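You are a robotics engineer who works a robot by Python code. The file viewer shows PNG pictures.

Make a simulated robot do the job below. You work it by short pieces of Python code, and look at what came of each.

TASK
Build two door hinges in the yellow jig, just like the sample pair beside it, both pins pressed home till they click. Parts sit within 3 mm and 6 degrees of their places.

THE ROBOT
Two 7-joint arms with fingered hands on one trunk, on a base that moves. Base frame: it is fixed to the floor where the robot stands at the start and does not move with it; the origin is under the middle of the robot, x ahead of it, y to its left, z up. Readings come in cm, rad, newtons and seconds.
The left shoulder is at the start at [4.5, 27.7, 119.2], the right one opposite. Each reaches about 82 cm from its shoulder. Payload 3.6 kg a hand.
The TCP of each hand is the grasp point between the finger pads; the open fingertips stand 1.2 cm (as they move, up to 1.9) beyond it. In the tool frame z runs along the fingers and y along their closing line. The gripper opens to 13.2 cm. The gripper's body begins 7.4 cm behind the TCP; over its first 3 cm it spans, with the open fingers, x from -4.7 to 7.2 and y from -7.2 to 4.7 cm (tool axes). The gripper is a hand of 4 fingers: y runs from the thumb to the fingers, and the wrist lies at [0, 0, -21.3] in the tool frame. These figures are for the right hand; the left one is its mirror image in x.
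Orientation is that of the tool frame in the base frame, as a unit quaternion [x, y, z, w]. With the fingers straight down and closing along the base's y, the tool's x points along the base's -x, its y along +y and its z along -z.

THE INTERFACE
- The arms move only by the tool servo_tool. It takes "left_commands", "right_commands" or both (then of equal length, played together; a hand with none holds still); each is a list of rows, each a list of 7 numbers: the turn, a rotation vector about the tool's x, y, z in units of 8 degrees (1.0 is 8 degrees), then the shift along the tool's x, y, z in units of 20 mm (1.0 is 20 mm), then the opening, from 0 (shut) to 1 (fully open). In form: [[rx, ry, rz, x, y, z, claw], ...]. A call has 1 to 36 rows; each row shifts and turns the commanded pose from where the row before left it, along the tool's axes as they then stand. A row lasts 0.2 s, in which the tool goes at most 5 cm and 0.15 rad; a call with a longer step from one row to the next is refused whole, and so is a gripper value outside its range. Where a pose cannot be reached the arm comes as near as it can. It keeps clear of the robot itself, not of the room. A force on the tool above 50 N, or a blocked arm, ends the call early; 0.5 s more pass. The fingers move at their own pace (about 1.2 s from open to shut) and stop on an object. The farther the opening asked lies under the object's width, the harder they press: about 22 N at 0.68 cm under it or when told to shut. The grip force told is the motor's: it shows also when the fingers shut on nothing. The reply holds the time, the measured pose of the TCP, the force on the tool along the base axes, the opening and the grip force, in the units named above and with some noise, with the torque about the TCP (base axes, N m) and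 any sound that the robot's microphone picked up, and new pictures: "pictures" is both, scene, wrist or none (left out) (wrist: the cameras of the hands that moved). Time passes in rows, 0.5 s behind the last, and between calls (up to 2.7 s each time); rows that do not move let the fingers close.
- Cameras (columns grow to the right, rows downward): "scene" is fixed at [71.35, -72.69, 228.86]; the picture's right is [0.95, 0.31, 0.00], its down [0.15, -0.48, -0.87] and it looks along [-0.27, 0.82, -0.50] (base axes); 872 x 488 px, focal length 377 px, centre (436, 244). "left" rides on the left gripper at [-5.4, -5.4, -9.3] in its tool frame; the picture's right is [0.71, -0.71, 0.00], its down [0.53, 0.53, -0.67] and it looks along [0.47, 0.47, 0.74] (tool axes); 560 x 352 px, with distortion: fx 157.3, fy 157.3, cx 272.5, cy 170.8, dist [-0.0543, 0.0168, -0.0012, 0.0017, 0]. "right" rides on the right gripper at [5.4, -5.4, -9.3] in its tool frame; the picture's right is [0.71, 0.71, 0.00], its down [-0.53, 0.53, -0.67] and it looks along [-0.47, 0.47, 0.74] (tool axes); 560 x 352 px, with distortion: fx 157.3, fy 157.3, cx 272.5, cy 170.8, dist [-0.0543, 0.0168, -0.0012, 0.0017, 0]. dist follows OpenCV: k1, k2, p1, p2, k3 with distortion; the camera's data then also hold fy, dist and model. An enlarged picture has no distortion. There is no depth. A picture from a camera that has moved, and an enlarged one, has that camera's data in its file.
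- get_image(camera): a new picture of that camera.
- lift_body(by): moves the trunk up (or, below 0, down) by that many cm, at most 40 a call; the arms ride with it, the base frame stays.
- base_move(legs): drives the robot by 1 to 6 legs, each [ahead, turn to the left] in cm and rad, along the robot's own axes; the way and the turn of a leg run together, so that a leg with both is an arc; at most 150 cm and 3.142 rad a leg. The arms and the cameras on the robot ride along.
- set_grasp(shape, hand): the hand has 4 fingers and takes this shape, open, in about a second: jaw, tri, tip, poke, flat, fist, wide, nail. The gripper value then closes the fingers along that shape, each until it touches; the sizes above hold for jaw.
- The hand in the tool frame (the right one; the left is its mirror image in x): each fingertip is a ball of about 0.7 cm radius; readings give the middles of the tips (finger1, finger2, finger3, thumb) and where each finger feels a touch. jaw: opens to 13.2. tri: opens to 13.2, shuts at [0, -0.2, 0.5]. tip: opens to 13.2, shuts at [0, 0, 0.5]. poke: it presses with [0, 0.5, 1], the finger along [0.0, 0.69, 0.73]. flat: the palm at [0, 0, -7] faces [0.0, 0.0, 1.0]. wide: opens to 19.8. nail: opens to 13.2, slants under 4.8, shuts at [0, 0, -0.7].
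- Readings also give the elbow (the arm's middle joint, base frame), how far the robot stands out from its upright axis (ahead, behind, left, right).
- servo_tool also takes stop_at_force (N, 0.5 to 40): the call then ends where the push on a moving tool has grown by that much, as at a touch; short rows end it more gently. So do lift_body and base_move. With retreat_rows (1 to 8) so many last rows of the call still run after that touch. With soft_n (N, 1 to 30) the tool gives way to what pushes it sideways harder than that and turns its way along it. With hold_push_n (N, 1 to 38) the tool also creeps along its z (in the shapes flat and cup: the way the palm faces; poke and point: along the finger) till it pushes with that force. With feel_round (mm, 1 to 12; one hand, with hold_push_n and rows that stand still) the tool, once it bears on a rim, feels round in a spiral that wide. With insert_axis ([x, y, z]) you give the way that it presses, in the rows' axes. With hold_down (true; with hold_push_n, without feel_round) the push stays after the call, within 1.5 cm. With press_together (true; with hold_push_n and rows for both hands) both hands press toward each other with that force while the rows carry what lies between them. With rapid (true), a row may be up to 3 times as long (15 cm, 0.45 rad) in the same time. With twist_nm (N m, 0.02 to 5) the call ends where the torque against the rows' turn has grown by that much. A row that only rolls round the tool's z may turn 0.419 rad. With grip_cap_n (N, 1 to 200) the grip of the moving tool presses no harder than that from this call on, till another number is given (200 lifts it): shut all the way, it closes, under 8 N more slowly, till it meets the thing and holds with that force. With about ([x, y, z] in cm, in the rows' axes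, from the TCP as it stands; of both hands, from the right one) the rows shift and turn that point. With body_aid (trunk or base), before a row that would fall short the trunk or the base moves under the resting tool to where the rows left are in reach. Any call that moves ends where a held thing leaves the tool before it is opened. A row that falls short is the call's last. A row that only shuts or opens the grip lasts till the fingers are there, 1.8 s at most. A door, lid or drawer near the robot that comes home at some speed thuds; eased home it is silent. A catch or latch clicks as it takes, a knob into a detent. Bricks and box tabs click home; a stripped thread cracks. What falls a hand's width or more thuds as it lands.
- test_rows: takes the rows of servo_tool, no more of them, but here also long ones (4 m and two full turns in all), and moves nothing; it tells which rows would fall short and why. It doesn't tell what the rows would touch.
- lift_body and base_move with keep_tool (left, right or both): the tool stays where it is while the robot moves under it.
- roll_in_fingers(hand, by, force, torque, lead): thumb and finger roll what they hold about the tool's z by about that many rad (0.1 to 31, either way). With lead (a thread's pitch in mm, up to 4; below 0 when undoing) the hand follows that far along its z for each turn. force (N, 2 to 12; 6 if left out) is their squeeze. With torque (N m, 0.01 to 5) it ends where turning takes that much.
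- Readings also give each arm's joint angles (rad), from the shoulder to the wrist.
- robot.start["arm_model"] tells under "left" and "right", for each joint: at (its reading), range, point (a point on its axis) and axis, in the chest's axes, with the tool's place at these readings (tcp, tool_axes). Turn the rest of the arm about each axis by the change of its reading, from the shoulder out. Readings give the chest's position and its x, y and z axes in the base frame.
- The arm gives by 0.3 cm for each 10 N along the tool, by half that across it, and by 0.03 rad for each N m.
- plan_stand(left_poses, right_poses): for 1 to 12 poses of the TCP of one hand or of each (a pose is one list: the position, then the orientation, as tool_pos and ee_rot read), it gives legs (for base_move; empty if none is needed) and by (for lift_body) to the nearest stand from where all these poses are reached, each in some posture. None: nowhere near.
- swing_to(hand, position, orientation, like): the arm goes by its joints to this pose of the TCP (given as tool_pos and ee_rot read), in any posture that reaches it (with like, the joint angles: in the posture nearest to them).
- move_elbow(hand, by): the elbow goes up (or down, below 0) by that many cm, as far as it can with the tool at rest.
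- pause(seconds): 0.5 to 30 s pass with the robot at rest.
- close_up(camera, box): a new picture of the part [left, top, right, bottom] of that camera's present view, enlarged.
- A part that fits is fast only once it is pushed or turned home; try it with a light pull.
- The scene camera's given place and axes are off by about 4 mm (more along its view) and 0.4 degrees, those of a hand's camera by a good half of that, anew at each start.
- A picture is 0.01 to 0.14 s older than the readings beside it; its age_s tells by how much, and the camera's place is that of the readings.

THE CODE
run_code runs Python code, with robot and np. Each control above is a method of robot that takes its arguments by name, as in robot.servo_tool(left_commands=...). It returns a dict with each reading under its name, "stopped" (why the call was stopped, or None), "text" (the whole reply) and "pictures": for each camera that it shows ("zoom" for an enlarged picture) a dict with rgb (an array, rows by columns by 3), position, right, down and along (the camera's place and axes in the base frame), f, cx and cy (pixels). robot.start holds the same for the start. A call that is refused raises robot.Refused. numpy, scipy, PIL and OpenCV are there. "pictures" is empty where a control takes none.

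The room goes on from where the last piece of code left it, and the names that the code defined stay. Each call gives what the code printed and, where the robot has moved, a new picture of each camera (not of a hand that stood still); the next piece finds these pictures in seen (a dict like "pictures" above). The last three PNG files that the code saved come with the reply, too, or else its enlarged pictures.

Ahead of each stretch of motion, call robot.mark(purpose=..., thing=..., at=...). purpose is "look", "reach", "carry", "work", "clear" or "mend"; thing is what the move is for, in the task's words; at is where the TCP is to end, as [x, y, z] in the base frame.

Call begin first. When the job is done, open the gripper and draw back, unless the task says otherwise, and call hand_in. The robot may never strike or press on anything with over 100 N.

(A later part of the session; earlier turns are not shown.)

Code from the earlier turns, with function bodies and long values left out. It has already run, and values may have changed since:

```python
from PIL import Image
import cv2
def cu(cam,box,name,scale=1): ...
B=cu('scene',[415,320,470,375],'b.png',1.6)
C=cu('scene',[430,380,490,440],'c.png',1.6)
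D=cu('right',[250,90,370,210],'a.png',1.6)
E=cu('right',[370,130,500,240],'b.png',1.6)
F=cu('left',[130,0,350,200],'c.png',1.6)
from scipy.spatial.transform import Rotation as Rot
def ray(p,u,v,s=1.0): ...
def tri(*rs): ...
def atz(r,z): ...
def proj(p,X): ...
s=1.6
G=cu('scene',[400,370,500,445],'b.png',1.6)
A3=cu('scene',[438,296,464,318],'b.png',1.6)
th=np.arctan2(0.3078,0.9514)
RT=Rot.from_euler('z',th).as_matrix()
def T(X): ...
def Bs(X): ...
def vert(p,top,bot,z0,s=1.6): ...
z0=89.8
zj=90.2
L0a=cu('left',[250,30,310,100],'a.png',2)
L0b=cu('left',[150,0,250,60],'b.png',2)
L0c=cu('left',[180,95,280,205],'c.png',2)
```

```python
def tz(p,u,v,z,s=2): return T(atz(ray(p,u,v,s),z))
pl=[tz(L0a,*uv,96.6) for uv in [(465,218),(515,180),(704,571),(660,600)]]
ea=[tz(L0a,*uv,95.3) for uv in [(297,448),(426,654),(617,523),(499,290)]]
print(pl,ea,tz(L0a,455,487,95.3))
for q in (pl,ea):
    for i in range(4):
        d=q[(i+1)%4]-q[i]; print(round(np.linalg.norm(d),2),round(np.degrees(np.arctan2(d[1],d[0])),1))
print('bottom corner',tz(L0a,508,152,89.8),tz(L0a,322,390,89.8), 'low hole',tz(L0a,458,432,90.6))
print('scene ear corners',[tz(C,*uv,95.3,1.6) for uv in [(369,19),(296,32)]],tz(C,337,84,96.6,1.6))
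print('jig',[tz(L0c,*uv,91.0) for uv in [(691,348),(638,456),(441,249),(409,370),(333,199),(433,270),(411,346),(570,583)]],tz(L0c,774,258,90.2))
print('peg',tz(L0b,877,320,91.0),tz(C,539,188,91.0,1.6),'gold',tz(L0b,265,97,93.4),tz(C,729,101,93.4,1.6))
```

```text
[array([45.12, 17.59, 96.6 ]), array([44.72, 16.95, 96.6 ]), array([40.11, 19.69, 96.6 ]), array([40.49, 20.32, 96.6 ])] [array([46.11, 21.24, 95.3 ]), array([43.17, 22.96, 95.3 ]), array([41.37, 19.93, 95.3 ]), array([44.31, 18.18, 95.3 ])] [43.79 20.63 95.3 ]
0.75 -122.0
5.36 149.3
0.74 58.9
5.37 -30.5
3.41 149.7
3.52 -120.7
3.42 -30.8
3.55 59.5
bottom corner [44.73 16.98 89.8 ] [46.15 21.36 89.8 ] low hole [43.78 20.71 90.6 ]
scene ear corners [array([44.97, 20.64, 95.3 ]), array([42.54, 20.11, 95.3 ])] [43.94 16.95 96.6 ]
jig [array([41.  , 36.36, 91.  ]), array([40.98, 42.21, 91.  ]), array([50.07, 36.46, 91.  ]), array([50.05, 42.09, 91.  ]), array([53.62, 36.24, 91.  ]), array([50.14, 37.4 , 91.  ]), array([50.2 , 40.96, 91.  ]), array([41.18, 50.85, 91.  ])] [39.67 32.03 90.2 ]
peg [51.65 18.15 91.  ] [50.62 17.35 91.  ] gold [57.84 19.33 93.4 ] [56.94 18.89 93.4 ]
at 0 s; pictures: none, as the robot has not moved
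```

```python
from scipy.optimize import least_squares
PAR={}  # name:(init,sigma)
def par(n,v,s): PAR[n]=[v,s]
for c,sp,sr in [('scene',0.5,0.007),('left',0.22,0.004),('right',0.22,0.004)]:
    for i in range(3): par(f'{c}t{i}',0,sp*(1.8 if (c=='scene' and i==2) else 1)); par(f'{c}r{i}',0,sr)
for n,v in dict(ef=1.8,eb=1.9,pt=0.8,ew=1.75,pw=2.75,ph=6.8,eh=5.5,et=0.8,padh=0.75,padl=9.3,padw=2.95,railin=1.87,raill=3.7,stopx=4.7,stopt=1.0,stoph=2.0,stopw=2.95,sp=15,
    lbr=1.4,lbh=3.7,lah=3.1,lat=0.45,lx=5.5,lpt=0.8,lph=5.7,lpw=4.9).items(): par(n,v,0.6)
par('zt',89.3,2);par('zj',89.6,2)
def pose(n,x,y,a): par(n+'x',x,5);par(n+'y',y,5);par(n+'a',a,0.5)
pose('j',50,39.3,0);pose('b1',55,6.8,np.pi);pose('b2',43.8,20.6,np.radians(-120.7));pose('g',57.9,19.3,np.radians(85));pose('s',47.8,7,np.radians(20))
def W(q,o,u,v,w):
    a=q[o+'a'];z=q['zj'] if o=='j' else q.get(o+'z',q['zt'])
    return np.array([q[o+'x']+u*np.cos(a)-v*np.sin(a),q[o+'y']+u*np.sin(a)+v*np.cos(a),z+w])
OBS=[]
def ob(p,cam,s,o,lst,sig=None):
    for e,u,v in lst:
        code=compile(e,'e','eval') if o else e
        OBS.append((p,cam,o,code,u/s,v/s,(sig or 2.0)/s,e))
def free(n,P): 
    for i,k in enumerate('xyz'): par(n+'_'+k,P[i],5)
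def fixcam(p,cam,q):
    R=np.stack([p['right'],p['down'],p['along']],1); U,_,V=np.linalg.svd(R);R=U@V
    pos=np.array(p['position'])+R@np.array([q[f'{cam}t{i}'] for i in range(3)])
    R=R@Rot.from_rotvec([q[f'{cam}r{i}'] for i in range(3)]).as_matrix()
    o=dict(p);o.update(position=pos,right=R[:,0],down=R[:,1],along=R[:,2]);return o
def point(q,o,code):
    if o: return W(q,o,*eval(code,{},q))
    return np.array([q[code+'_'+k] for k in 'xyz'])
EXTRA=[]
def resid(x,names,det=False):
    q=dict(zip(names,x));res=[];cache={}
    for p,cam,o,code,u,v,sg,e in OBS:
        if id(p) not in cache: cache[id(p)]=fixcam(p,cam,q)
        pp=cache[id(p)];X=Bs(point(q,o,code));uv=proj(pp,X)[0]
        dist=np.linalg.norm(X-pp['position'])
        sg2=np.hypot(sg,0.025*p['f']/dist)
        res+=[(uv[0]-u)/sg2,(uv[1]-v)/sg2]
        if det and np.hypot(*res[-2:])>det: print('  ',cam,o,e,np.round(res[-2:],1))
    for f in EXTRA: res.append(f(q))
    res+=[(q[n]-PAR[n][0])/PAR[n][1] for n in names]
    return np.array(res)
Q={}
def solve(det=2.5,show=True):
    global Q
    names=list(PAR);x0=[Q.get(n,PAR[n][0]) for n in names]
    r=least_squares(resid,x0,args=(names,),loss='soft_l1',f_scale=2.0,x_scale=[PAR[n][1] for n in names],max_nfev=30)
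    Q=dict(zip(names,r.x));resid(r.x,names,det)
    sd=np.sqrt(np.diag(np.linalg.inv(r.jac.T@r.jac)))
    if show: print(' '.join(f'{n}={v:.3f}({d:.3f})' for n,v,d in zip(names,r.x,sd)))
ob(C,'scene',1.6,'b1',[('eb+pt,pw,ph',568,443),('eb,pw,ph',594,443),('eb+pt,pw,0',565,584),('eb,pw,0',590,584),('eb+pt,-pw,ph',570,286),('eb,-pw,ph',595,286),('-ef,ew,eh',717,447),('-ef,-ew,eh',715,346),('-ef,ew,eh-et',716,463),('-ef,ew,et',711,545),('-ef,ew,0',710,560),('0,0,eh',658,395),('0,0,et',653,491)])
ob(D,'right',1.6,'b1',[('0,0,eh',405,369),('eb+pt,pw,0',384,264),('eb+pt,pw,ph',396,334),('eb+pt,-pw,ph',477,371),('-ef,ew,eh',362,375)],3)
ob(C,'scene',1.6,'b2',[('-ef,ew,eh',369,19),('0,0,eh',296,32),('eb+pt,pw,ph',327,99)][:2])
ob(L0a,'left',2,'b2',[('eb,pw,ph',465,218),('eb+pt,pw,ph',515,180),('eb+pt,-pw,ph',704,571),('eb,-pw,ph',660,600),('-ef,ew,eh',297,448),('-ef,-ew,eh',426,654),('0,0,eh',455,487),('eb+pt,pw,0',508,152)])
ob(B,'scene',1.6,'j',[('-padl,padw,padh',432,448),('0,-padw,padh',705,580),('raill,-padw,padh',815,580),('raill,-padw,0',814,593),('raill,-railin,padh',815,555),('raill,railin,padh',811,472),('raill,padw,padh',810,448),('stopx,-stopw,0',845,593),('stopx+stopt,-stopw,0',876,593),('stopx,-stopw,stoph',846,550),('stopx+stopt,-stopw,stoph',878,550),('stopx,stopw,stoph',839,420),('stopx+stopt,stopw,stoph',870,420),
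 ('0,sp-padw,padh',698,260),('0,sp+padw,padh',696,146),('raill,sp-padw,padh',801,260),('raill,sp-railin,padh',801,239),('raill,sp+railin,padh',798,166),('raill,sp+padw,padh',797,146),('stopx,sp-stopw,0',829,273),('stopx+stopt,sp-stopw,0',858,273),('stopx,sp+stopw,stoph',823,117)])
ob(L0c,'left',2,'j',[('-padl,-padw,padh',691,348),('-padl,padw,padh',638,456),('0,-padw,padh',441,249),('0,padw,padh',409,370),('raill,-padw,padh',333,199),('0,-railin,padh',433,270),('0,railin,padh',413,346),('-padl,sp-padw,padh',570,583)],2.5)
ob(E,'right',1.6,'j',[('-padl,padw,padh',380,200),('-padl,sp+padw,padh',510,278)],3)
ob(C,'scene',1.6,'g',[('0,0,lbh',729,101),('-lx-lpt,-lpw,lph',860,253),('-lx-lpt,-lpw,0',851,369),('-lx-lpt,lat,lph',692,231),('-lx-lpt,lat,0',686,350),('-lx,-lpw,lph',861,235),('-lx,lat,lph',695,212)])
ob(L0b,'left',2,'g',[('0,0,lbh',265,97)],3)
ob(D,'right',1.6,'g',[('0,0,lbh',527,445)],3)
ob(C,'scene',1.6,'s',[('-lx-lpt,-lat,lph',241,447),('-lx-lpt,-lat,0',244,563),('-lx,-lat,lph',261,441),('-lx,-lat,0',265,557),('-lx,-lat,lah',267,494)])
ob(D,'right',1.6,'s',[('0,0,lbh',488,271),('-lx-lpt,-lat,0',499,126),('-lx-lpt,-lat,lph',527,174),('-lx,-lat,lph',524,188)],3)
for n,P,a,b in [('u1',[47,0.5,91.5],(404,652),(387,182)),('u2',[51,1,91.5],(536,643),(352,242)),('p1',[60,0,97],(845,555),(264,406)),('p2',[60,5,97],(831,401),(341,434))]:
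    free(n,P);ob(C,'scene',1.6,None,[(n,*a)],3);ob(D,'right',1.6,None,[(n,*b)],3)
solve()
```

```text
scenet0=0.154(0.395) scener0=-0.000(0.003) scenet1=0.024(0.429) scener1=0.007(0.003) scenet2=0.050(0.718) scener2=0.002(0.003) leftt0=0.010(0.183) leftr0=-0.000(0.003) leftt1=-0.023(0.181) leftr1=0.000(0.003) leftt2=-0.048(0.186) leftr2=0.000(0.003) rightt0=0.057(0.173) rightr0=0.000(0.003) rightt1=-0.016(0.178) rightr1=-0.000(0.003) rightt2=-0.018(0.186) rightr2=-0.003(0.003) ef=1.773(0.035) eb=2.015(0.038) pt=0.768(0.028) ew=1.778(0.024) pw=2.784(0.025) ph=6.861(0.087) eh=5.502(0.088) et=0.750(0.074) padh=0.631(0.065) padl=9.357(0.088) padw=2.964(0.036) railin=1.864(0.046) raill=3.717(0.047) stopx=4.711(0.055) stopt=1.069(0.050) stoph=2.029(0.077) stopw=2.947(0.045) sp=15.014(0.109) lbr=1.400(0.600) lbh=3.758(0.162) lah=3.090(0.122) lat=0.651(0.104) lx=6.100(0.129) lpt=0.713(0.048) lph=5.732(0.077) lpw=4.716(0.106) zt=88.797(0.290) zj=89.484(0.356) jx=50.227(0.215) jy=39.865(0.345) ja=-0.008(0.004) b1x=55.098(0.197) b1y=7.012(0.191) b1a=3.095(0.009) b2x=43.712(0.184) b2y=20.772(0.213) b2a=-2.103(0.005) gx=58.215(0.213) gy=19.377(0.214) ga=1.413(0.013) sx=48.301(0.207) sy=8.156(0.238) sa=0.369(0.031) u1_x=47.140(0.205) u1_y=1.129(0.315) u1_z=90.248(0.507) u2_x=51.169(0.213) u2_y=1.406(0.304) u2_z=90.235(0.475) p1_x=60.243(0.229) p1_y=0.437(0.265) p1_z=95.828(0.375) p2_x=60.284(0.231) p2_y=5.689(0.294) p2_z=95.739(0.398)
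at 0 s; pictures: none, as the robot has not moved
```

```python
ST=robot.start
RD=Rot.from_quat([0,1,0,0])
def Rpsi(psi): return Rot.from_euler('z',np.radians(psi)+th)*RD
def cur(h='left'): return np.array(ST[h+'_tool_pos'],float),Rot.from_quat(ST[h+'_ee_rot'])
def curpsi(h='left',near=None):
    y=cur(h)[1].apply([0,1,0]);a=np.degrees(np.arctan2(y[1],y[0])-np.pi/2-th)
    n=PSI[h] if near is None else near
    return a+360*np.round((n-a)/360)
PSI={'left':-18,'right':-18};CLAW={'left':1.0,'right':1.0}
def rows_from(p,R,poses):
    rows=[]
    for P,Rn,c in poses:
        rv=(R.inv()*Rn).as_rotvec();d=R.inv().apply(P-p)
        rows.append([*(np.degrees(rv)/8),*(d/2),float(np.clip(c,0,1))]);p,R=P,Rn
    return [[float(x) for x in r] for r in rows]
def plan(wps,h='left',v=3.2,w=7.5,n=None,blend=3.0,start=None,ramp=0.25):
    """wps: (x,y,z,psi,claw) in bench axes; corners rounded; eased in and out"""
    p,R=cur(h) if start is None else start[:2]
    ps=curpsi(h) if start is None else start[2]
    K=[np.array([*(p@RT),ps,CLAW[h]])]+[np.array(x,float) for x in wps]
    cost=lambda d:max(np.linalg.norm(d[:3])/v,abs(d[3])/w,1e-6)
    pts=[K[0]]
    for i in range(1,len(K)-1):
        a,b=K[i-1]-K[i],K[i+1]-K[i]
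        fa=min(0.45,blend/max(np.linalg.norm(a[:3]),1e-6));fb=min(0.45,blend/max(np.linalg.norm(b[:3]),1e-6))
        for t in np.linspace(0,1,12): pts.append(K[i]+(1-t)**2*fa*a+t*t*fb*b)
    pts.append(K[-1]);pts=np.array(pts)
    S=np.r_[0,np.cumsum([cost(d) for d in np.diff(pts,axis=0)])]
    if n is None: n=int(min(36,max(2,np.ceil(S[-1]/(1-ramp*0.6))+1)))
    tt=(np.arange(n)+0.5)/n; vel=np.minimum(1,np.minimum(tt,1-tt)/(ramp*0.6)+0.1); ss=np.cumsum(vel)/vel.sum()*S[-1]
    tilt0=(R*Rpsi(ps).inv()).as_rotvec();out=[]
    for s_ in ss:
        k=np.array([np.interp(s_,S,pts[:,j]) for j in range(5)])
        out.append((Bs(k[:3]),Rot.from_rotvec(tilt0*(1-s_/S[-1]))*Rpsi(k[3]),k[4]))
    return rows_from(p,R,out)
def show(r,h='left'):
    p,R=cur(h);z=R.apply([0,0,1])@RT
    print('t',r.get('clock'),'stopped:',r['stopped'],'| pos',T(p),'psi %.2f'%curpsi(h),'lean',np.round(np.degrees(z[:2]),2),'F',T(r[h+'_ft_force']),'M',T(r[h+'_torque']),'w',r[h+'_gripper_width'],'g',r[h+'_grasp_force'])
    print('   tips',r[h+'_fingertips'],'j',r[h+'_joint angles'],'elbow',r[h+'_elbow'])
    known=('clock','left_','right_','trunk','robot x','stands','chest','at ')
    for l in r['text'].split('\n'):
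        if (not l.startswith(known)) or 'touch' in l or 'mean' in l: print('   >',l)
def do(rows,psi=None,**kw):
    global ST
    ST=robot.servo_tool(left_commands=rows,**kw);CLAW['left']=rows[-1][6]
    if psi is not None: PSI['left']=psi
    show(ST);return ST
def go(wps,kw={},**k): return do(plan(wps,**k),psi=wps[-1][3],**kw)
def mark(purpose,thing,P): robot.mark(purpose=purpose,thing=thing,at=[float(x) for x in np.round(Bs(P[:3]),1)])
g=W(Q,'b2',(Q['eb']+Q['pt']-Q['ef'])/2,0,0);print(g)
wl=[(g[0],g[1],99.5,59.5,0.6)]
rl=plan(wl);pr=T([35,-22,116.3]);rr=plan([(*pr,-17.9,1.0)],h='right',n=len(rl))
print(len(rl),robot.test_rows(left_commands=rl,right_commands=rr)['text'])
# the later way to the jig
rj=plan([wl[0],(g[0],g[1],94.4,59.5,.6),(g[0],g[1],102,59.5,.6),(52.5,54.9,102,180,.6),(52.5,54.9,95,180,.6)],v=4.5,w=8,ramp=0.05)
print(len(rj),robot.test_rows(left_commands=rj)['text'])
```

```text
[43.4560718  20.33702031 88.79703703]
14 every row is in reach
left fingertips at the last pose, as now bent (base frame): [[36.5, 39.8, 99.2], [27.8, 34.3, 99.2], [33.3, 25.6, 99.2], [42.0, 31.1, 99.2]]
right fingertips at the last pose, as now bent (base frame): [[27.8, -22.0, 116.1], [35.0, -14.8, 116.1], [42.2, -22.0, 116.1], [35.0, -29.3, 116.1]]
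30 every row is in reach
left fingertips at the last pose, as now bent (base frame): [[25.9, 66.1, 94.6], [35.1, 61.4, 94.6], [39.8, 70.6, 94.6], [30.6, 75.3, 94.6]]
at 0 s; pictures: scene
```

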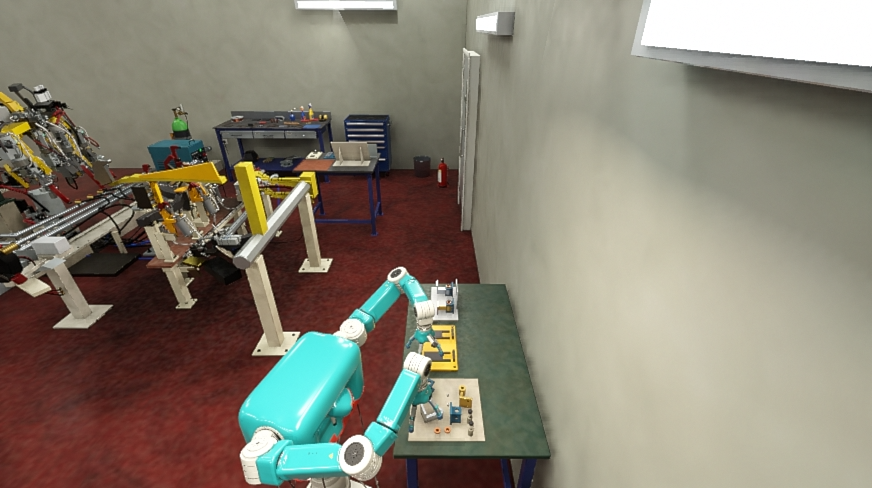

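```python
mark('reach','hinge bracket (first)',(g[0],g[1],94.4))
ST=robot.servo_tool(left_commands=rl,right_commands=rr);CLAW['left']=0.6;PSI['left']=59.5
show(ST);show(ST,'right')
L1=cu('left',[200,90,350,230],'a.png',2)
S1=cu('scene',[400,370,500,445],'b.png',1.6)
```

```text
t 4.0 stopped: None | pos [43.31 20.41 99.68] psi 59.48 lean [-0.26  0.03] F [ 0.   -0.32  1.3 ] M [-0.04 -0.01  0.  ] w 7.89 g 0.0
   tips [[-4.6, 0.07, 0.52], [0.02, 4.56, 0.5], [4.56, -0.02, 0.57], [-0.01, -4.64, 0.51]] j [1.328, 1.524, -1.244, 2.258, -1.429, 1.431, 0.803] elbow [17.52, 55.67, 124.67]
   > left joints allow a turn about the tool's z of: [3.665, -2.094]
   > right joints allow a turn about the tool's z of: [3.491, -2.793]
t 4.0 stopped: None | pos [ 26.55 -31.54 116.7 ] psi -17.93 lean [-0.07  0.14] F [-0.53 -0.35  0.7 ] M [ 0.02 -0.02  0.01] w 13.16 g 0.0
   tips [[7.18, 0.01, 0.52], [0.03, 7.16, 0.51], [-7.2, 0.0, 0.54], [0.01, -7.28, 0.52]] j [1.705, 1.203, -1.016, 2.054, 2.061, -1.803, -0.25] elbow [25.72, -48.32, 130.44]
   > left joints allow a turn about the tool's z of: [3.665, -2.094]
   > right joints allow a turn about the tool's z of: [3.491, -2.793]
a.png 2.45 times; it has an f, cx and cy of its own {'position': array([ 41.4 ,  36.79, 109.02]), 'right': array([ 5.363e-01, -8.441e-01, -7.000e-04]), 'down': array([-0.6252, -0.3979,  0.6714]), 'along': array([-0.567 , -0.3596, -0.7411]), 'f': 384.7, 'cx': 274.3, 'cy': 201.9, 'age_s': 0.044} (350, 560, 3)
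b.png 6.51 times; it has an f, cx and cy of its own {'position': array([ 71.35, -72.69, 228.86]), 'right': array([0.9514, 0.3078, 0.    ]), 'down': array([ 0.1541, -0.4762, -0.8657]), 'along': array([-0.2665,  0.8237, -0.5005]), 'f': 2451.2, 'cx': 344.9, 'cy': -819.8, 'age_s': 0.038} (488, 872, 3)
at 4 s; pictures: scene, right, left, a.png, b.png
```

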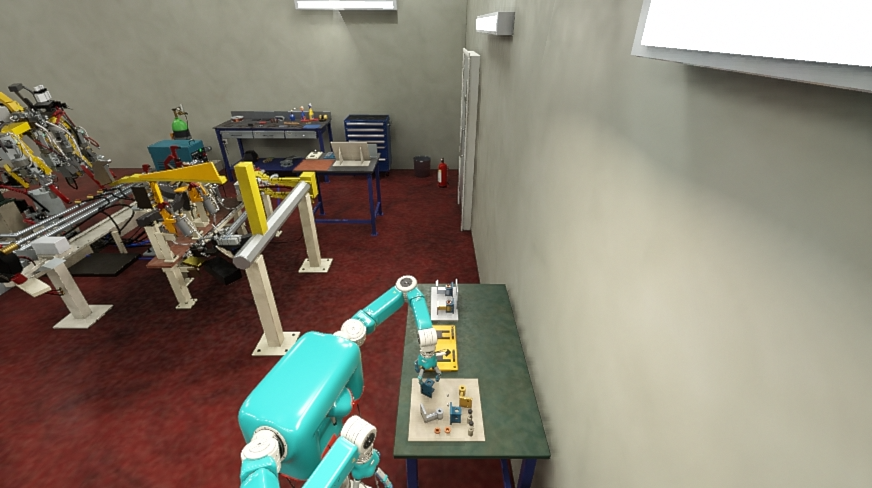

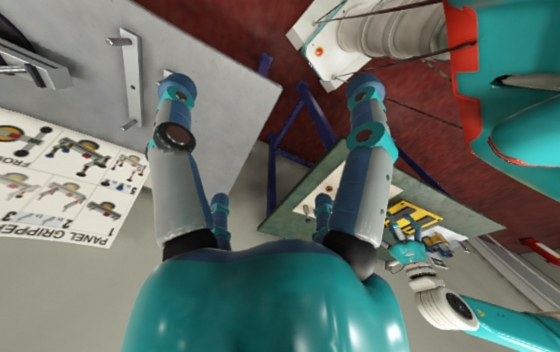

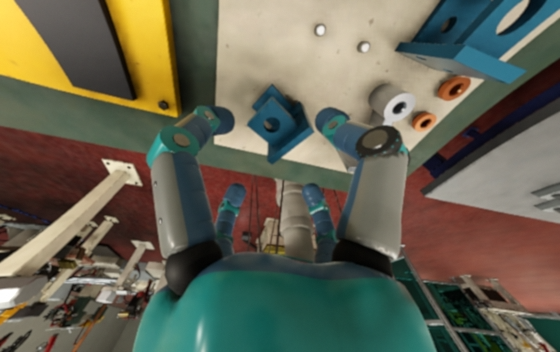

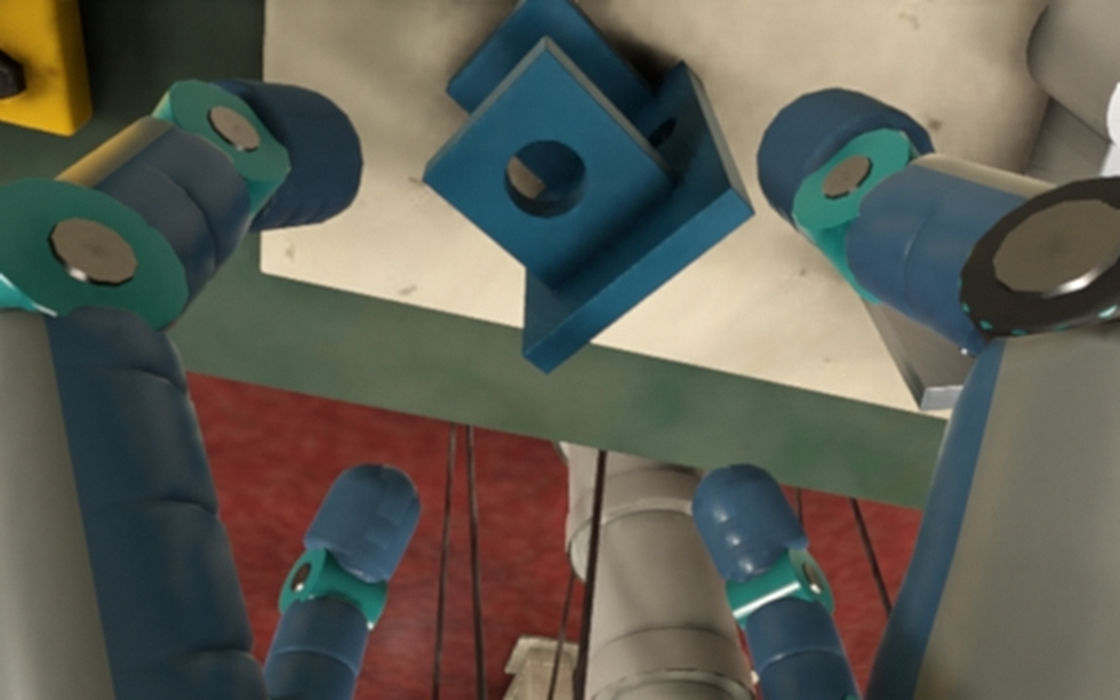

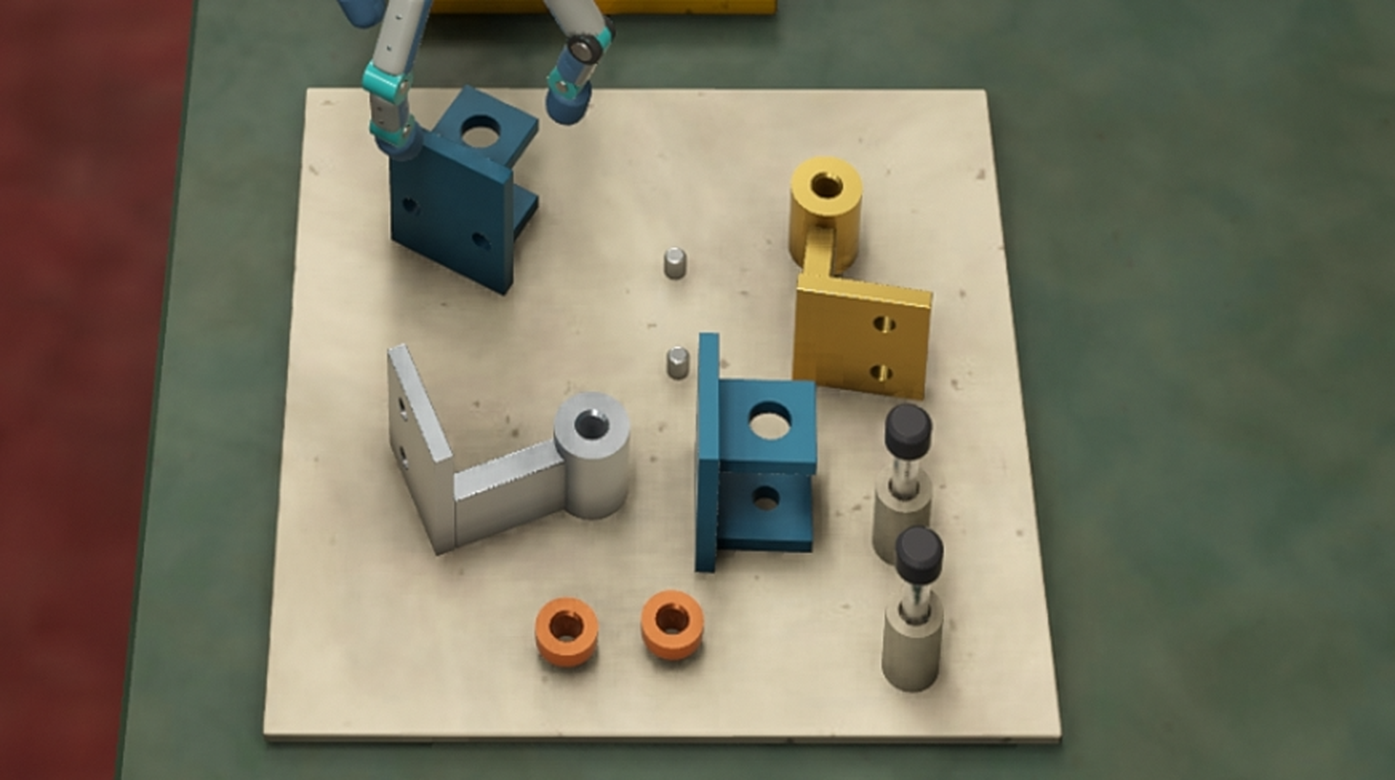

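```python
L1b=cu('left',[300,10,480,140],'a.png',2.2)
L1c=cu('left',[20,0,200,125],'b.png',2.2)
S1b=cu('scene',[412,322,468,374],'c.png',1.6)
```

```text
a.png 2.57 times; it has an f, cx and cy of its own {'position': array([ 41.4 ,  36.79, 109.02]), 'right': array([ 5.363e-01, -8.441e-01, -7.000e-04]), 'down': array([-0.6252, -0.3979,  0.6714]), 'along': array([-0.567 , -0.3596, -0.7411]), 'f': 404.6, 'cx': -32.1, 'cy': 429.3, 'age_s': 0.044} (350, 560, 3)
b.png 2.66 times; it has an f, cx and cy of its own {'position': array([ 41.4 ,  36.79, 109.02]), 'right': array([ 5.363e-01, -8.441e-01, -7.000e-04]), 'down': array([-0.6252, -0.3979,  0.6714]), 'along': array([-0.567 , -0.3596, -0.7411]), 'f': 418.1, 'cx': 723.1, 'cy': 473.3, 'age_s': 0.044} (350, 560, 3)
c.png 9.39 times; it has an f, cx and cy of its own {'position': array([ 71.35, -72.69, 228.86]), 'right': array([0.9514, 0.3078, 0.    ]), 'down': array([ 0.1541, -0.4762, -0.8657]), 'along': array([-0.2665,  0.8237, -0.5005]), 'f': 3535.4, 'cx': 398.5, 'cy': -732.0, 'age_s': 0.038} (488, 872, 3)
at 4 s; pictures: a.png, b.png, c.png
```

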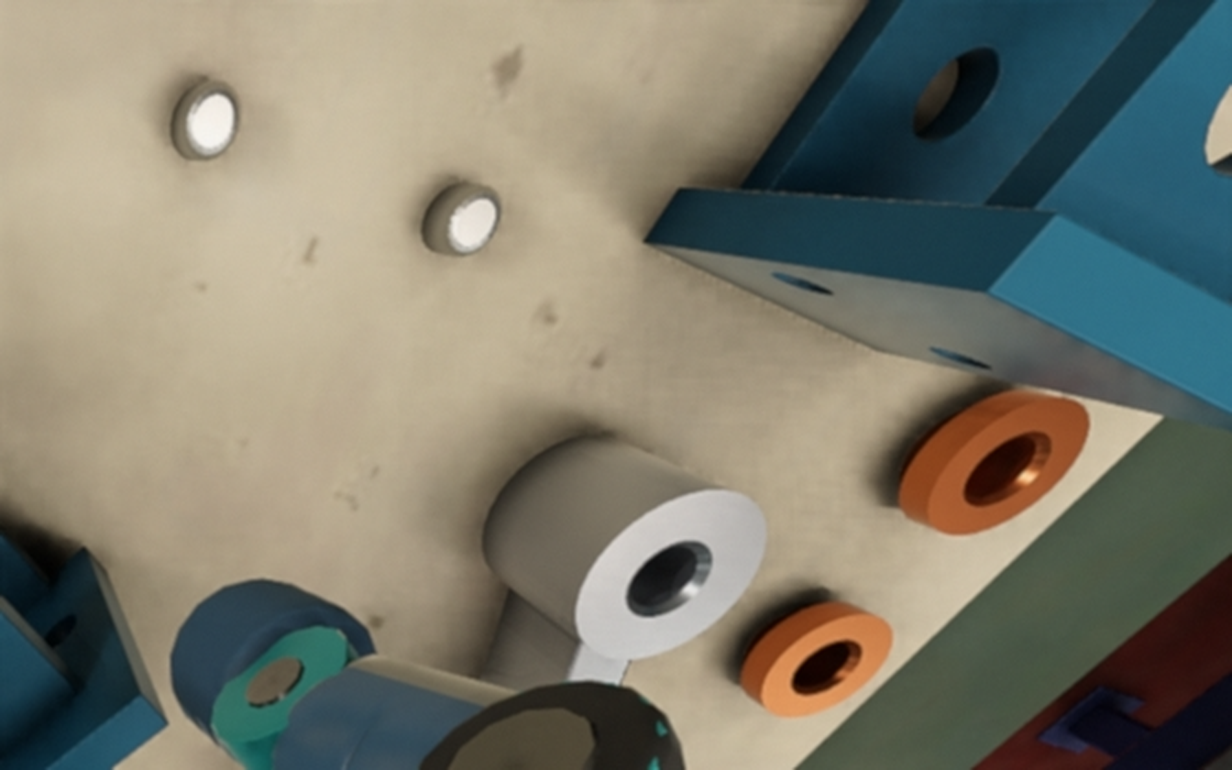

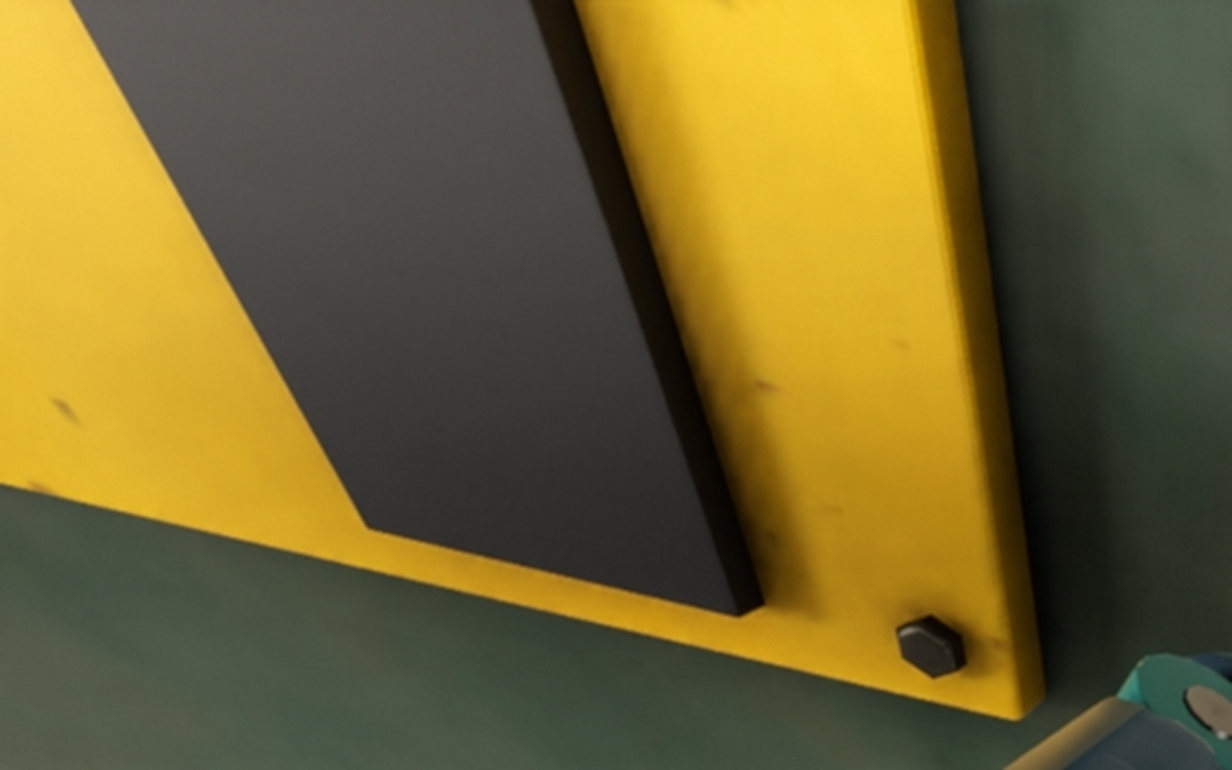

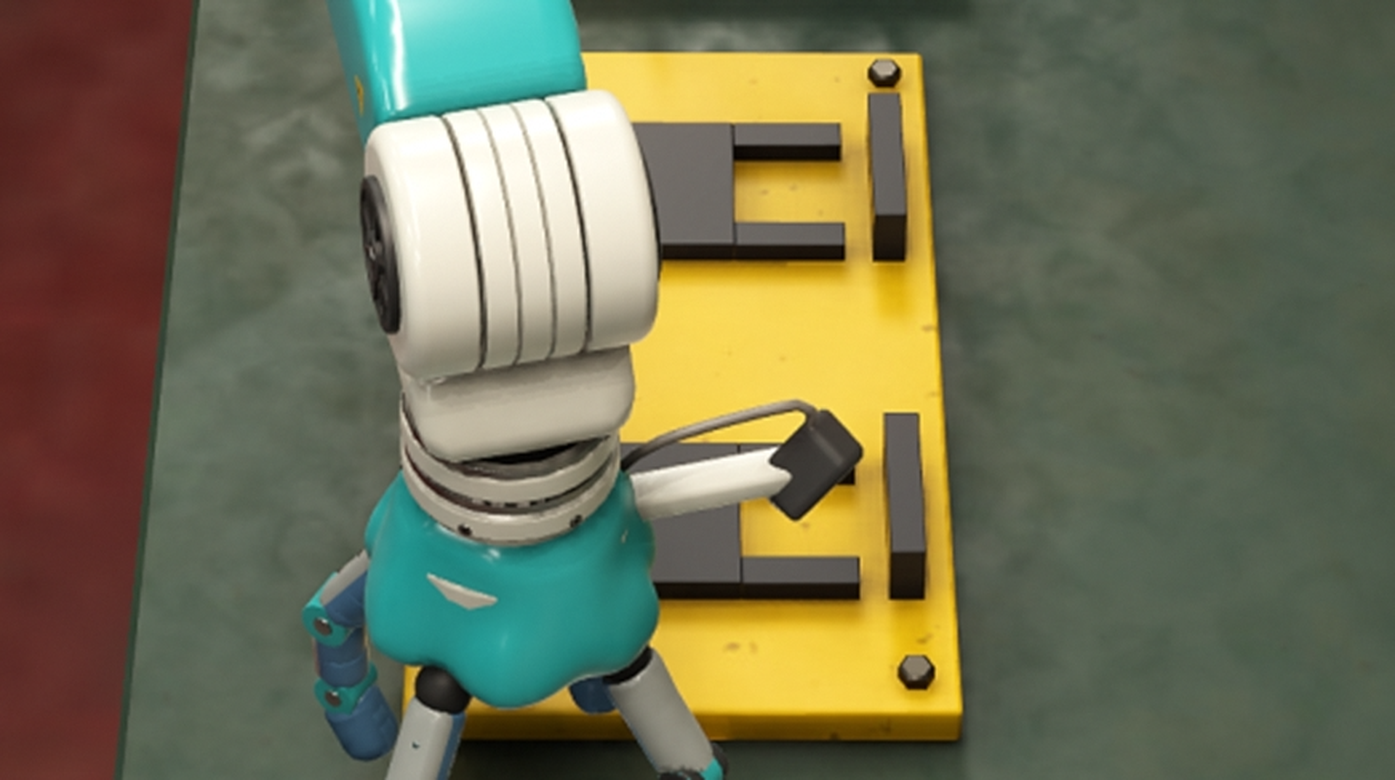

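```python
VIEWS={}
def vkey(p,cam):
    if cam=='scene': return None
    k=(cam,)+tuple(np.round(p['position'],2))
    if k not in VIEWS:
        VIEWS[k]=f'v{len(VIEWS)}'
        for i in range(3): par(f'{VIEWS[k]}_{i}',0,0.06)
    return VIEWS[k]
_fix0=fixcam
def fixcam(p,cam,q=None):
    q=Q if q is None else q
    o=_fix0(p,cam,q)
    if cam!='scene':
        k=VIEWS.get((cam,)+tuple(np.round(p['position'],2)))
        if k and k+'_0' in q: o['position']=o['position']+np.array([q[f'{k}_{i}'] for i in range(3)])
    return o
_ob0=ob
def ob(p,cam,*a,**k): vkey(p,cam);_ob0(p,cam,*a,**k)
for o_ in OBS: vkey(o_[0],o_[1])
ob(L1,'left',2,'b2',[('-ef,ew,eh',546,49),('-ef,-ew,eh',423,179),('0,0,eh',546,178),('eb,ew,eh',673,181),('eb,pw,ph',731,187),('eb+pt,pw,ph',755,211),('eb+pt,-pw,ph',548,374),('eb,-pw,ph',523,353),('-ef,-ew,et',446,91),('eb,pw,0',683,61)])
ob(S1,'scene',1.6,'b2',[('-ef,ew,eh',539,121),('-ef,-ew,eh',468,85),('0,0,eh',481,129),('eb+pt,pw,0',506,294),('eb+pt,-pw,0',391,238),('eb+pt,pw,ph',504,184),('eb,pw,ph',513,171)])
ob(S1,'scene',1.6,'s',[('0,0,lbh',592,424),('-lx-lpt,lpw,lph',388,349),('-lx,lpw,lph',405,344),('-lx-lpt,-lat,lph',436,460),('-lx,-lat,lph',453,456),('-lx-lpt,-lat,0',439,554),('-lx,-lat,lah',457,501)])
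ob(S1,'scene',1.6,'g',[('0,0,lbh',826,184)])
ob(L1b,'left',2.2,'s',[('0,0,lbh',670,577)])
ob(L1b,'left',2.2,'b1',[('eb+pt,-pw,0',644,240),('eb,-pw,0',679,188),('eb+pt,-pw,ph',989,292),('eb,-pw,ph',1057,214),('0,0,et',956,93),('eb+pt,pw,0',878,351)])
ob(L1b,'left',2.2,None,[('u1',826,667),('u2',1007,469)])
ob(L1c,'left',2.2,'j',[('-padl,padw,padh',368,527),('-padl,-padw,padh',738,616),('-padl,-padw,0',764,603)])
for n,P,l in [('k1',[51.7,18.2,90],[(L1b,'left',2.2,211,119),(L0b,'left',2,877,320),(C,'scene',1.6,539,186)]),('k2',[51.7,12,90],[(L1b,'left',2.2,473,222),(C,'scene',1.6,543,310)]),
              ('c1',[38,27,88.8],[(L1,'left',2,261,272),(L0c,'left',2,922,184),(S1,'scene',1.6,307,88),(D,'right',1.6,880,207)]),
              ('bolt',[41,33.6,90],[(L1c,'left',2.2,925,648),(L0c,'left',2,723,277),(E,'right',1.6,283,142)])]:
    free(n,P)
    for p_,c_,s_,u,v in l: ob(p_,c_,s_,None,[(n,u,v)],2.5)
solve()
```

```text
left b2 eb,ew,eh [2.1 2.2]
scenet0=0.223(0.366) scener0=-0.001(0.002) scenet1=0.030(0.372) scener1=0.008(0.002) scenet2=0.489(0.604) scener2=0.002(0.003) leftt0=-0.211(0.078) leftr0=-0.002(0.002) leftt1=-0.115(0.139) leftr1=0.001(0.002) leftt2=-0.045(0.141) leftr2=0.002(0.002) rightt0=0.069(0.149) rightr0=-0.001(0.003) rightt1=0.122(0.167) rightr1=-0.001(0.003) rightt2=0.010(0.176) rightr2=-0.002(0.003) ef=1.744(0.025) eb=2.030(0.023) pt=0.753(0.015) ew=1.763(0.017) pw=2.763(0.015) ph=6.876(0.044) eh=5.448(0.053) et=0.718(0.045) padh=0.677(0.050) padl=9.296(0.074) padw=2.959(0.025) railin=1.856(0.045) raill=3.707(0.044) stopx=4.699(0.052) stopt=1.066(0.050) stoph=2.061(0.070) stopw=2.919(0.041) sp=14.949(0.083) lbr=1.400(0.600) lbh=3.755(0.057) lah=3.012(0.099) lat=0.575(0.068) lx=6.049(0.055) lpt=0.714(0.039) lph=5.699(0.064) lpw=4.775(0.075) zt=88.973(0.226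) zj=89.721(0.251) jx=50.380(0.095) jy=39.701(0.139) ja=-0.009(0.003) b1x=55.235(0.088) b1y=7.044(0.092) b1a=3.098(0.005) b2x=43.922(0.068) b2y=20.791(0.069) b2a=-2.102(0.004) gx=58.303(0.095) gy=19.376(0.083) ga=1.407(0.011) sx=48.406(0.080) sy=8.191(0.094) sa=0.380(0.010) u1_x=47.303(0.091) u1_y=1.222(0.118) u1_z=90.356(0.230) u2_x=51.328(0.092) u2_y=1.487(0.119) u2_z=90.362(0.230) p1_x=60.348(0.149) p1_y=0.482(0.228) p1_z=95.993(0.351) p2_x=60.393(0.149) p2_y=5.717(0.253) p2_z=95.906(0.374) v0_0=0.001(0.059) v0_1=0.009(0.059) v0_2=0.005(0.059) v1_0=0.016(0.059) v1_1=-0.016(0.059) v1_2=0.042(0.055) v2_0=-0.020(0.060) v2_1=0.004(0.058) v2_2=-0.045(0.056) k1_x=52.045(0.079) k1_y=18.237(0.075) k1_z=89.912(0.247) k2_x=51.980(0.082) k2_y=13.479(0.090) k2_z=89.937(0.239) c1_x=36.209(0.105) c1_y=27.765(0.109) c1_z=88.876(0.265) bolt_x=41.108(0.112) bolt_y=33.713(0.148) bolt_z=90.038(0.295)
at 4 s; pictures: none, as the robot has not moved
```

```python
from PIL import ImageDraw
def circ(c,r,n=48,ax=(0,0,1)):
    ax=np.array(ax,float);ax/=np.linalg.norm(ax);a=np.cross(ax,[0.3,0.9,0.1]);a/=np.linalg.norm(a);b=np.cross(ax,a)
    t=np.linspace(0,2*np.pi,n+1);return np.array(c)+r*(np.outer(np.cos(t),a)+np.outer(np.sin(t),b))
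def overlay(p,cam,lines,name,s=2,col=(255,0,0),gain=1.0):
    pp=fixcam(p,cam);im=Image.fromarray(np.clip(255*(p['rgb']/255.)**(1/gain),0,255).astype(np.uint8));im=im.resize((int(im.width*s),int(im.height*s)),Image.LANCZOS);d=ImageDraw.Draw(im)
    for L in lines:
        uv=proj(pp,Bs(L))*s; d.line([tuple(x-0.5) for x in uv],fill=col,width=1)
    im.save(name)
def toolpose(p):
    """tool pose from the picture's nominal camera pose"""
    Rc=np.stack([p['right'],p['down'],p['along']],1);U,_,V=np.linalg.svd(Rc);Rc=U@V
    Rt=Rc@RCT.T;return np.array(p['position'])-Rt@PCT,Rt
p_,R_=cur();Rc=np.stack([L1['right'],L1['down'],L1['along']],1)
print(R_.inv().apply(L1['position']-p_),R_.as_matrix().T@Rc)
s0=robot.start;R0=Rot.from_quat(s0['left_ee_rot']);print(R0.inv().apply(s0['pictures']['left']['position']-np.array(s0['left_tool_pos'])))
print(robot.start['pictures']['left']['position'],seen['left']['position'],L1['position'],ST['left_tool_pos'])
def tipballs(p,cam='left'):
    p_,R_=cur();pp=fixcam(p,cam);out=[]
    for t in ST['left_fingertips']:
        c=(p_+R_.apply(t))@RT;ax=c-pp['position']@RT;D_=np.linalg.norm(ax)
        out.append(circ(c-ax/D_*0.49/D_,0.7*np.sqrt(1-0.49/D_**2),ax=ax))
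    return out
overlay(L1,'left',tipballs(L1),'a.png',2.4,gain=1.5)
```

```text
[-5.33571084 -5.39571444 -9.37200915] [[ 0.70689413  0.52587076  0.47316127]
 [-0.70740579  0.52614988  0.4719587 ]
 [-0.00085169 -0.66828411  0.74391113]]
[-5.27       -5.26160946 -9.20054161]
[ 38.52  29.18 121.02] [ 41.4   36.79 109.02] [ 41.4   36.79 109.02] [34.93, 32.75, 99.68]
at 4 s; pictures: a.png
```

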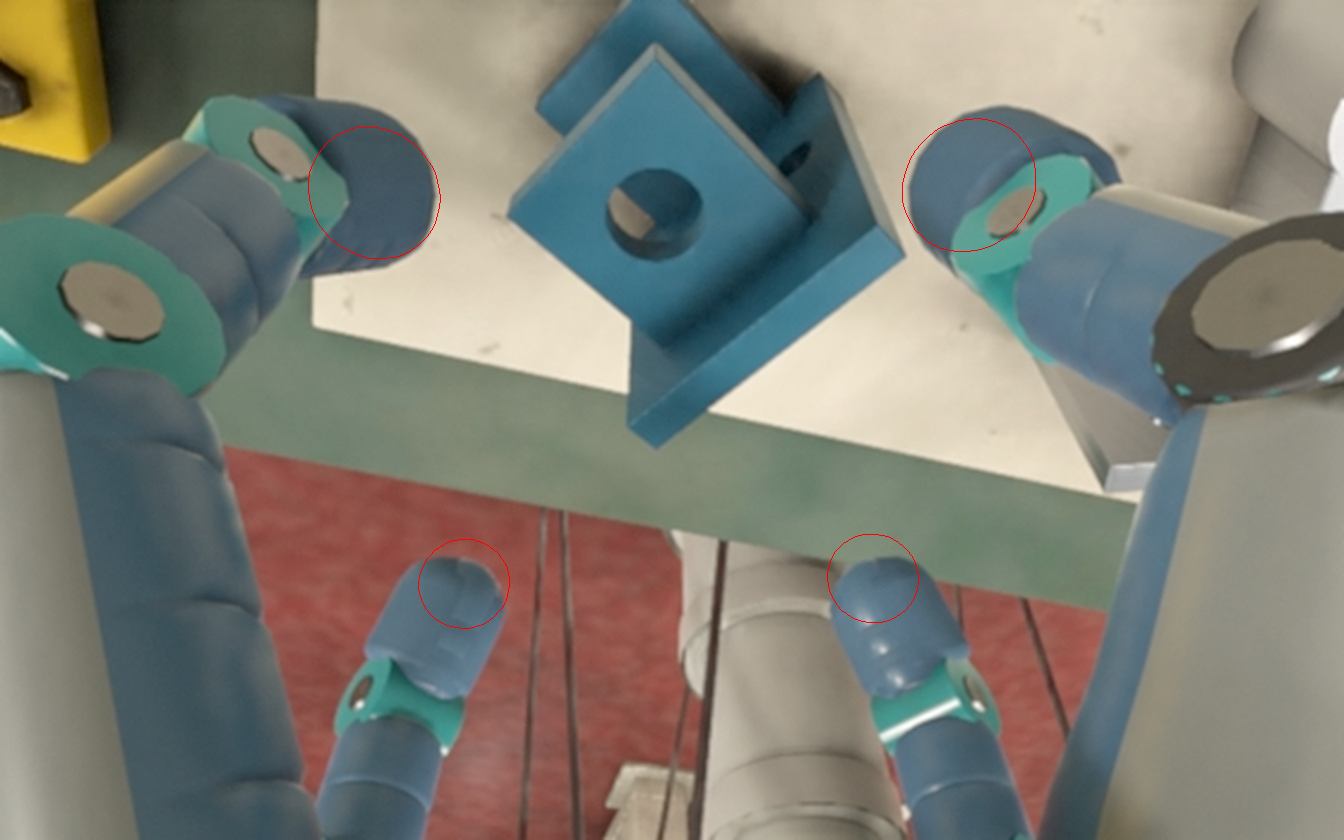

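```python
g=W(Q,'b2',(Q['eb']+Q['pt']-Q['ef'])/2,0,0);print(g)
psi=np.degrees(Q['b2a'])+180
rows=plan([(g[0],g[1],94.45,psi,0.46)],v=1.3)
rows+=[[0,0,0,0,0,0,0.0]]
do(rows,psi)
L2=cu('left',[200,90,350,230],'a.png',2)
print(L2['position'],cur()[1].inv().apply(L2['position']-cur()[0]))
```

```text
[43.65916795 20.34263087 88.97344984]
t 7.1 stopped: None | pos [43.66 20.2  94.34] psi 59.41 lean [0. 0.] F [ 0.19 -0.38 -0.1 ] M [-0.03  0.01  0.01] w 3.44 g 22.2
   tips [[-2.67, 0.02, 0.47], [-0.05, 2.14, 0.58], [2.75, -0.06, 0.58], [-0.03, -2.17, 0.53]] j [1.258, 1.477, -1.34, 2.25, -1.571, 1.326, 0.827] elbow [18.75, 55.1, 122.74]
   > left_touch: [[-2.32, -0.04, 0.49], [0.04, 1.67, 0.52], [2.3, -0.07, 0.47], [0.01, -1.84, 0.56]]
   > left joints allow a turn about the tool's z of: [3.84, -2.094]
a.png 2.45 times; it has an f, cx and cy of its own {'position': array([ 41.61,  36.89, 103.85]), 'right': array([ 0.5368, -0.8437,  0.001 ]), 'down': array([-0.6288, -0.3993,  0.6672]), 'along': array([-0.5626, -0.3587, -0.7448]), 'f': 384.7, 'cx': 274.3, 'cy': 201.9, 'age_s': 0.039} (350, 560, 3)
[ 41.61  36.89 103.85] [-5.50593446 -5.2097683  -9.51      ]
at 7 s; pictures: scene, left, a.png
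```

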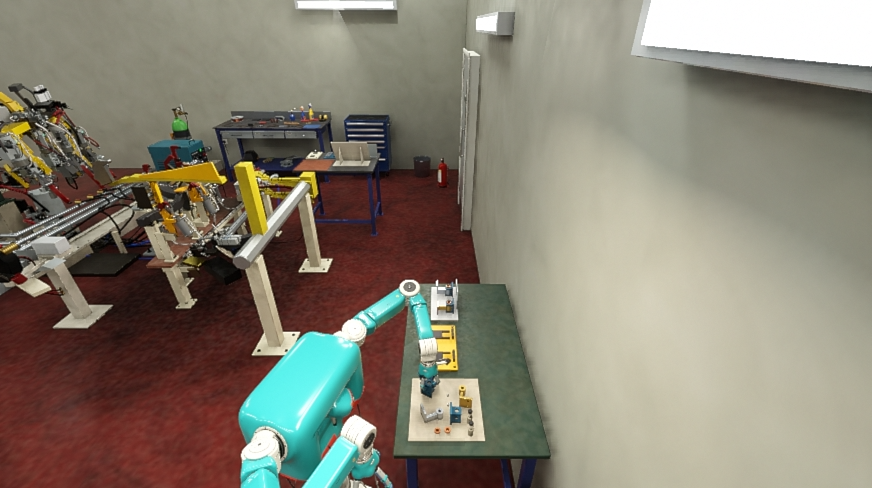

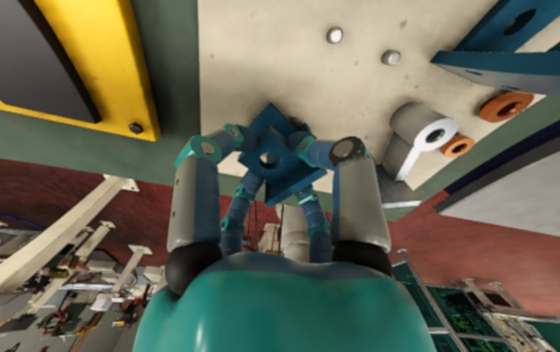

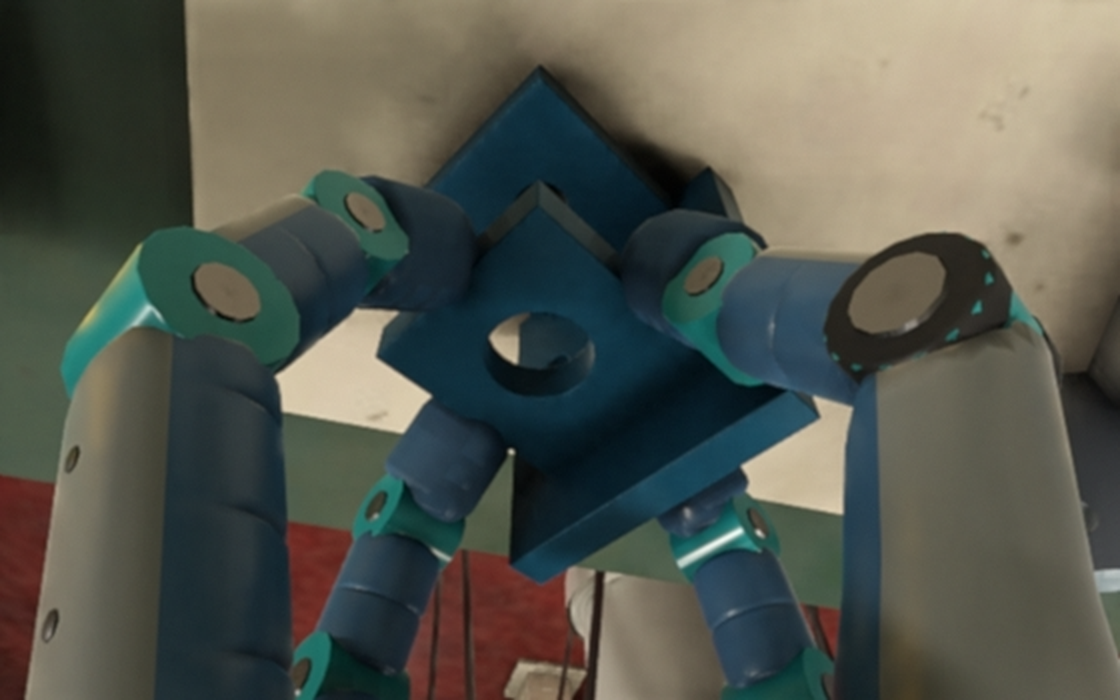

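```python
PCT=np.array([-5.36,-5.33,-9.33]);CAMOFF=[]
def campose(p):
    R=cur()[1];CAMOFF.append(R.inv().apply(p['position']-np.array(ST['left_tool_pos'])))
    return T(p['position']-R.apply(PCT))
print(campose(L2))
tj=W(Q,'j',2.32,Q['sp'],0);pj=180+np.degrees(Q['ja']);print(tj,pj)
mark('carry','hinge bracket (first)',(tj[0],tj[1],95.2))
p0=T(cur()[0])
go([(p0[0],p0[1],100.5,psi,0),(tj[0]-0.5,tj[1]-2,100.5,pj,0),(tj[0],tj[1],98.0,pj,0)],v=2.6,w=7)
L3=cu('left',[200,70,350,210],'a.png',2.4);print(campose(L3))
S3=cu('scene',[425,315,470,355],'b.png',1.6)
```

```text
[43.63 20.39 94.52]
[52.82791242 54.62947353 89.72113794] 179.50864887447872
t 9.7 stopped: stopped in row 11 (left hand): the held thing left the tool; the commanded pose is now the measured one | pos [ 46.3   30.66 100.82] psi 98.06 lean [0. 0.] F [-0.03 -0.73 -0.6 ] M [ 0.   -0.02 -0.02] w 1.33 g 0.1
   tips [[-1.3, 0.0, 0.5], [-0.01, 1.08, 0.53], [1.4, -0.02, 0.56], [0.06, -1.28, 0.48]] j [1.251, 1.794, -1.257, 2.131, -1.361, 1.384, 1.068] elbow [9.52, 57.46, 126.93]
   > left joints allow a turn about the tool's z of: [4.014, -1.92]
   > stopped in row 11 (left hand): the held thing left the tool; the commanded pose is now the measured one
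a.png 2.44 times; it has an f, cx and cy of its own {'position': array([ 37.13,  50.7 , 110.01]), 'right': array([ 0.9446, -0.3282,  0.0017]), 'down': array([-0.2447, -0.7012,  0.6697]), 'along': array([-0.2186, -0.633 , -0.7427]), 'f': 383.4, 'cx': 274.3, 'cy': 252.6, 'age_s': 0.019} (350, 560, 3)
[ 46.41  30.75 100.68]
b.png 12.20 times; it has an f, cx and cy of its own {'position': array([ 71.35, -72.69, 228.86]), 'right': array([0.9514, 0.3078, 0.    ]), 'down': array([ 0.1541, -0.4762, -0.8657]), 'along': array([-0.2665,  0.8237, -0.5005]), 'f': 4596.0, 'cx': 295.7, 'cy': -866.2, 'age_s': 0.046} (488, 872, 3)
at 10 s; pictures: scene, left, a.png, b.png
```

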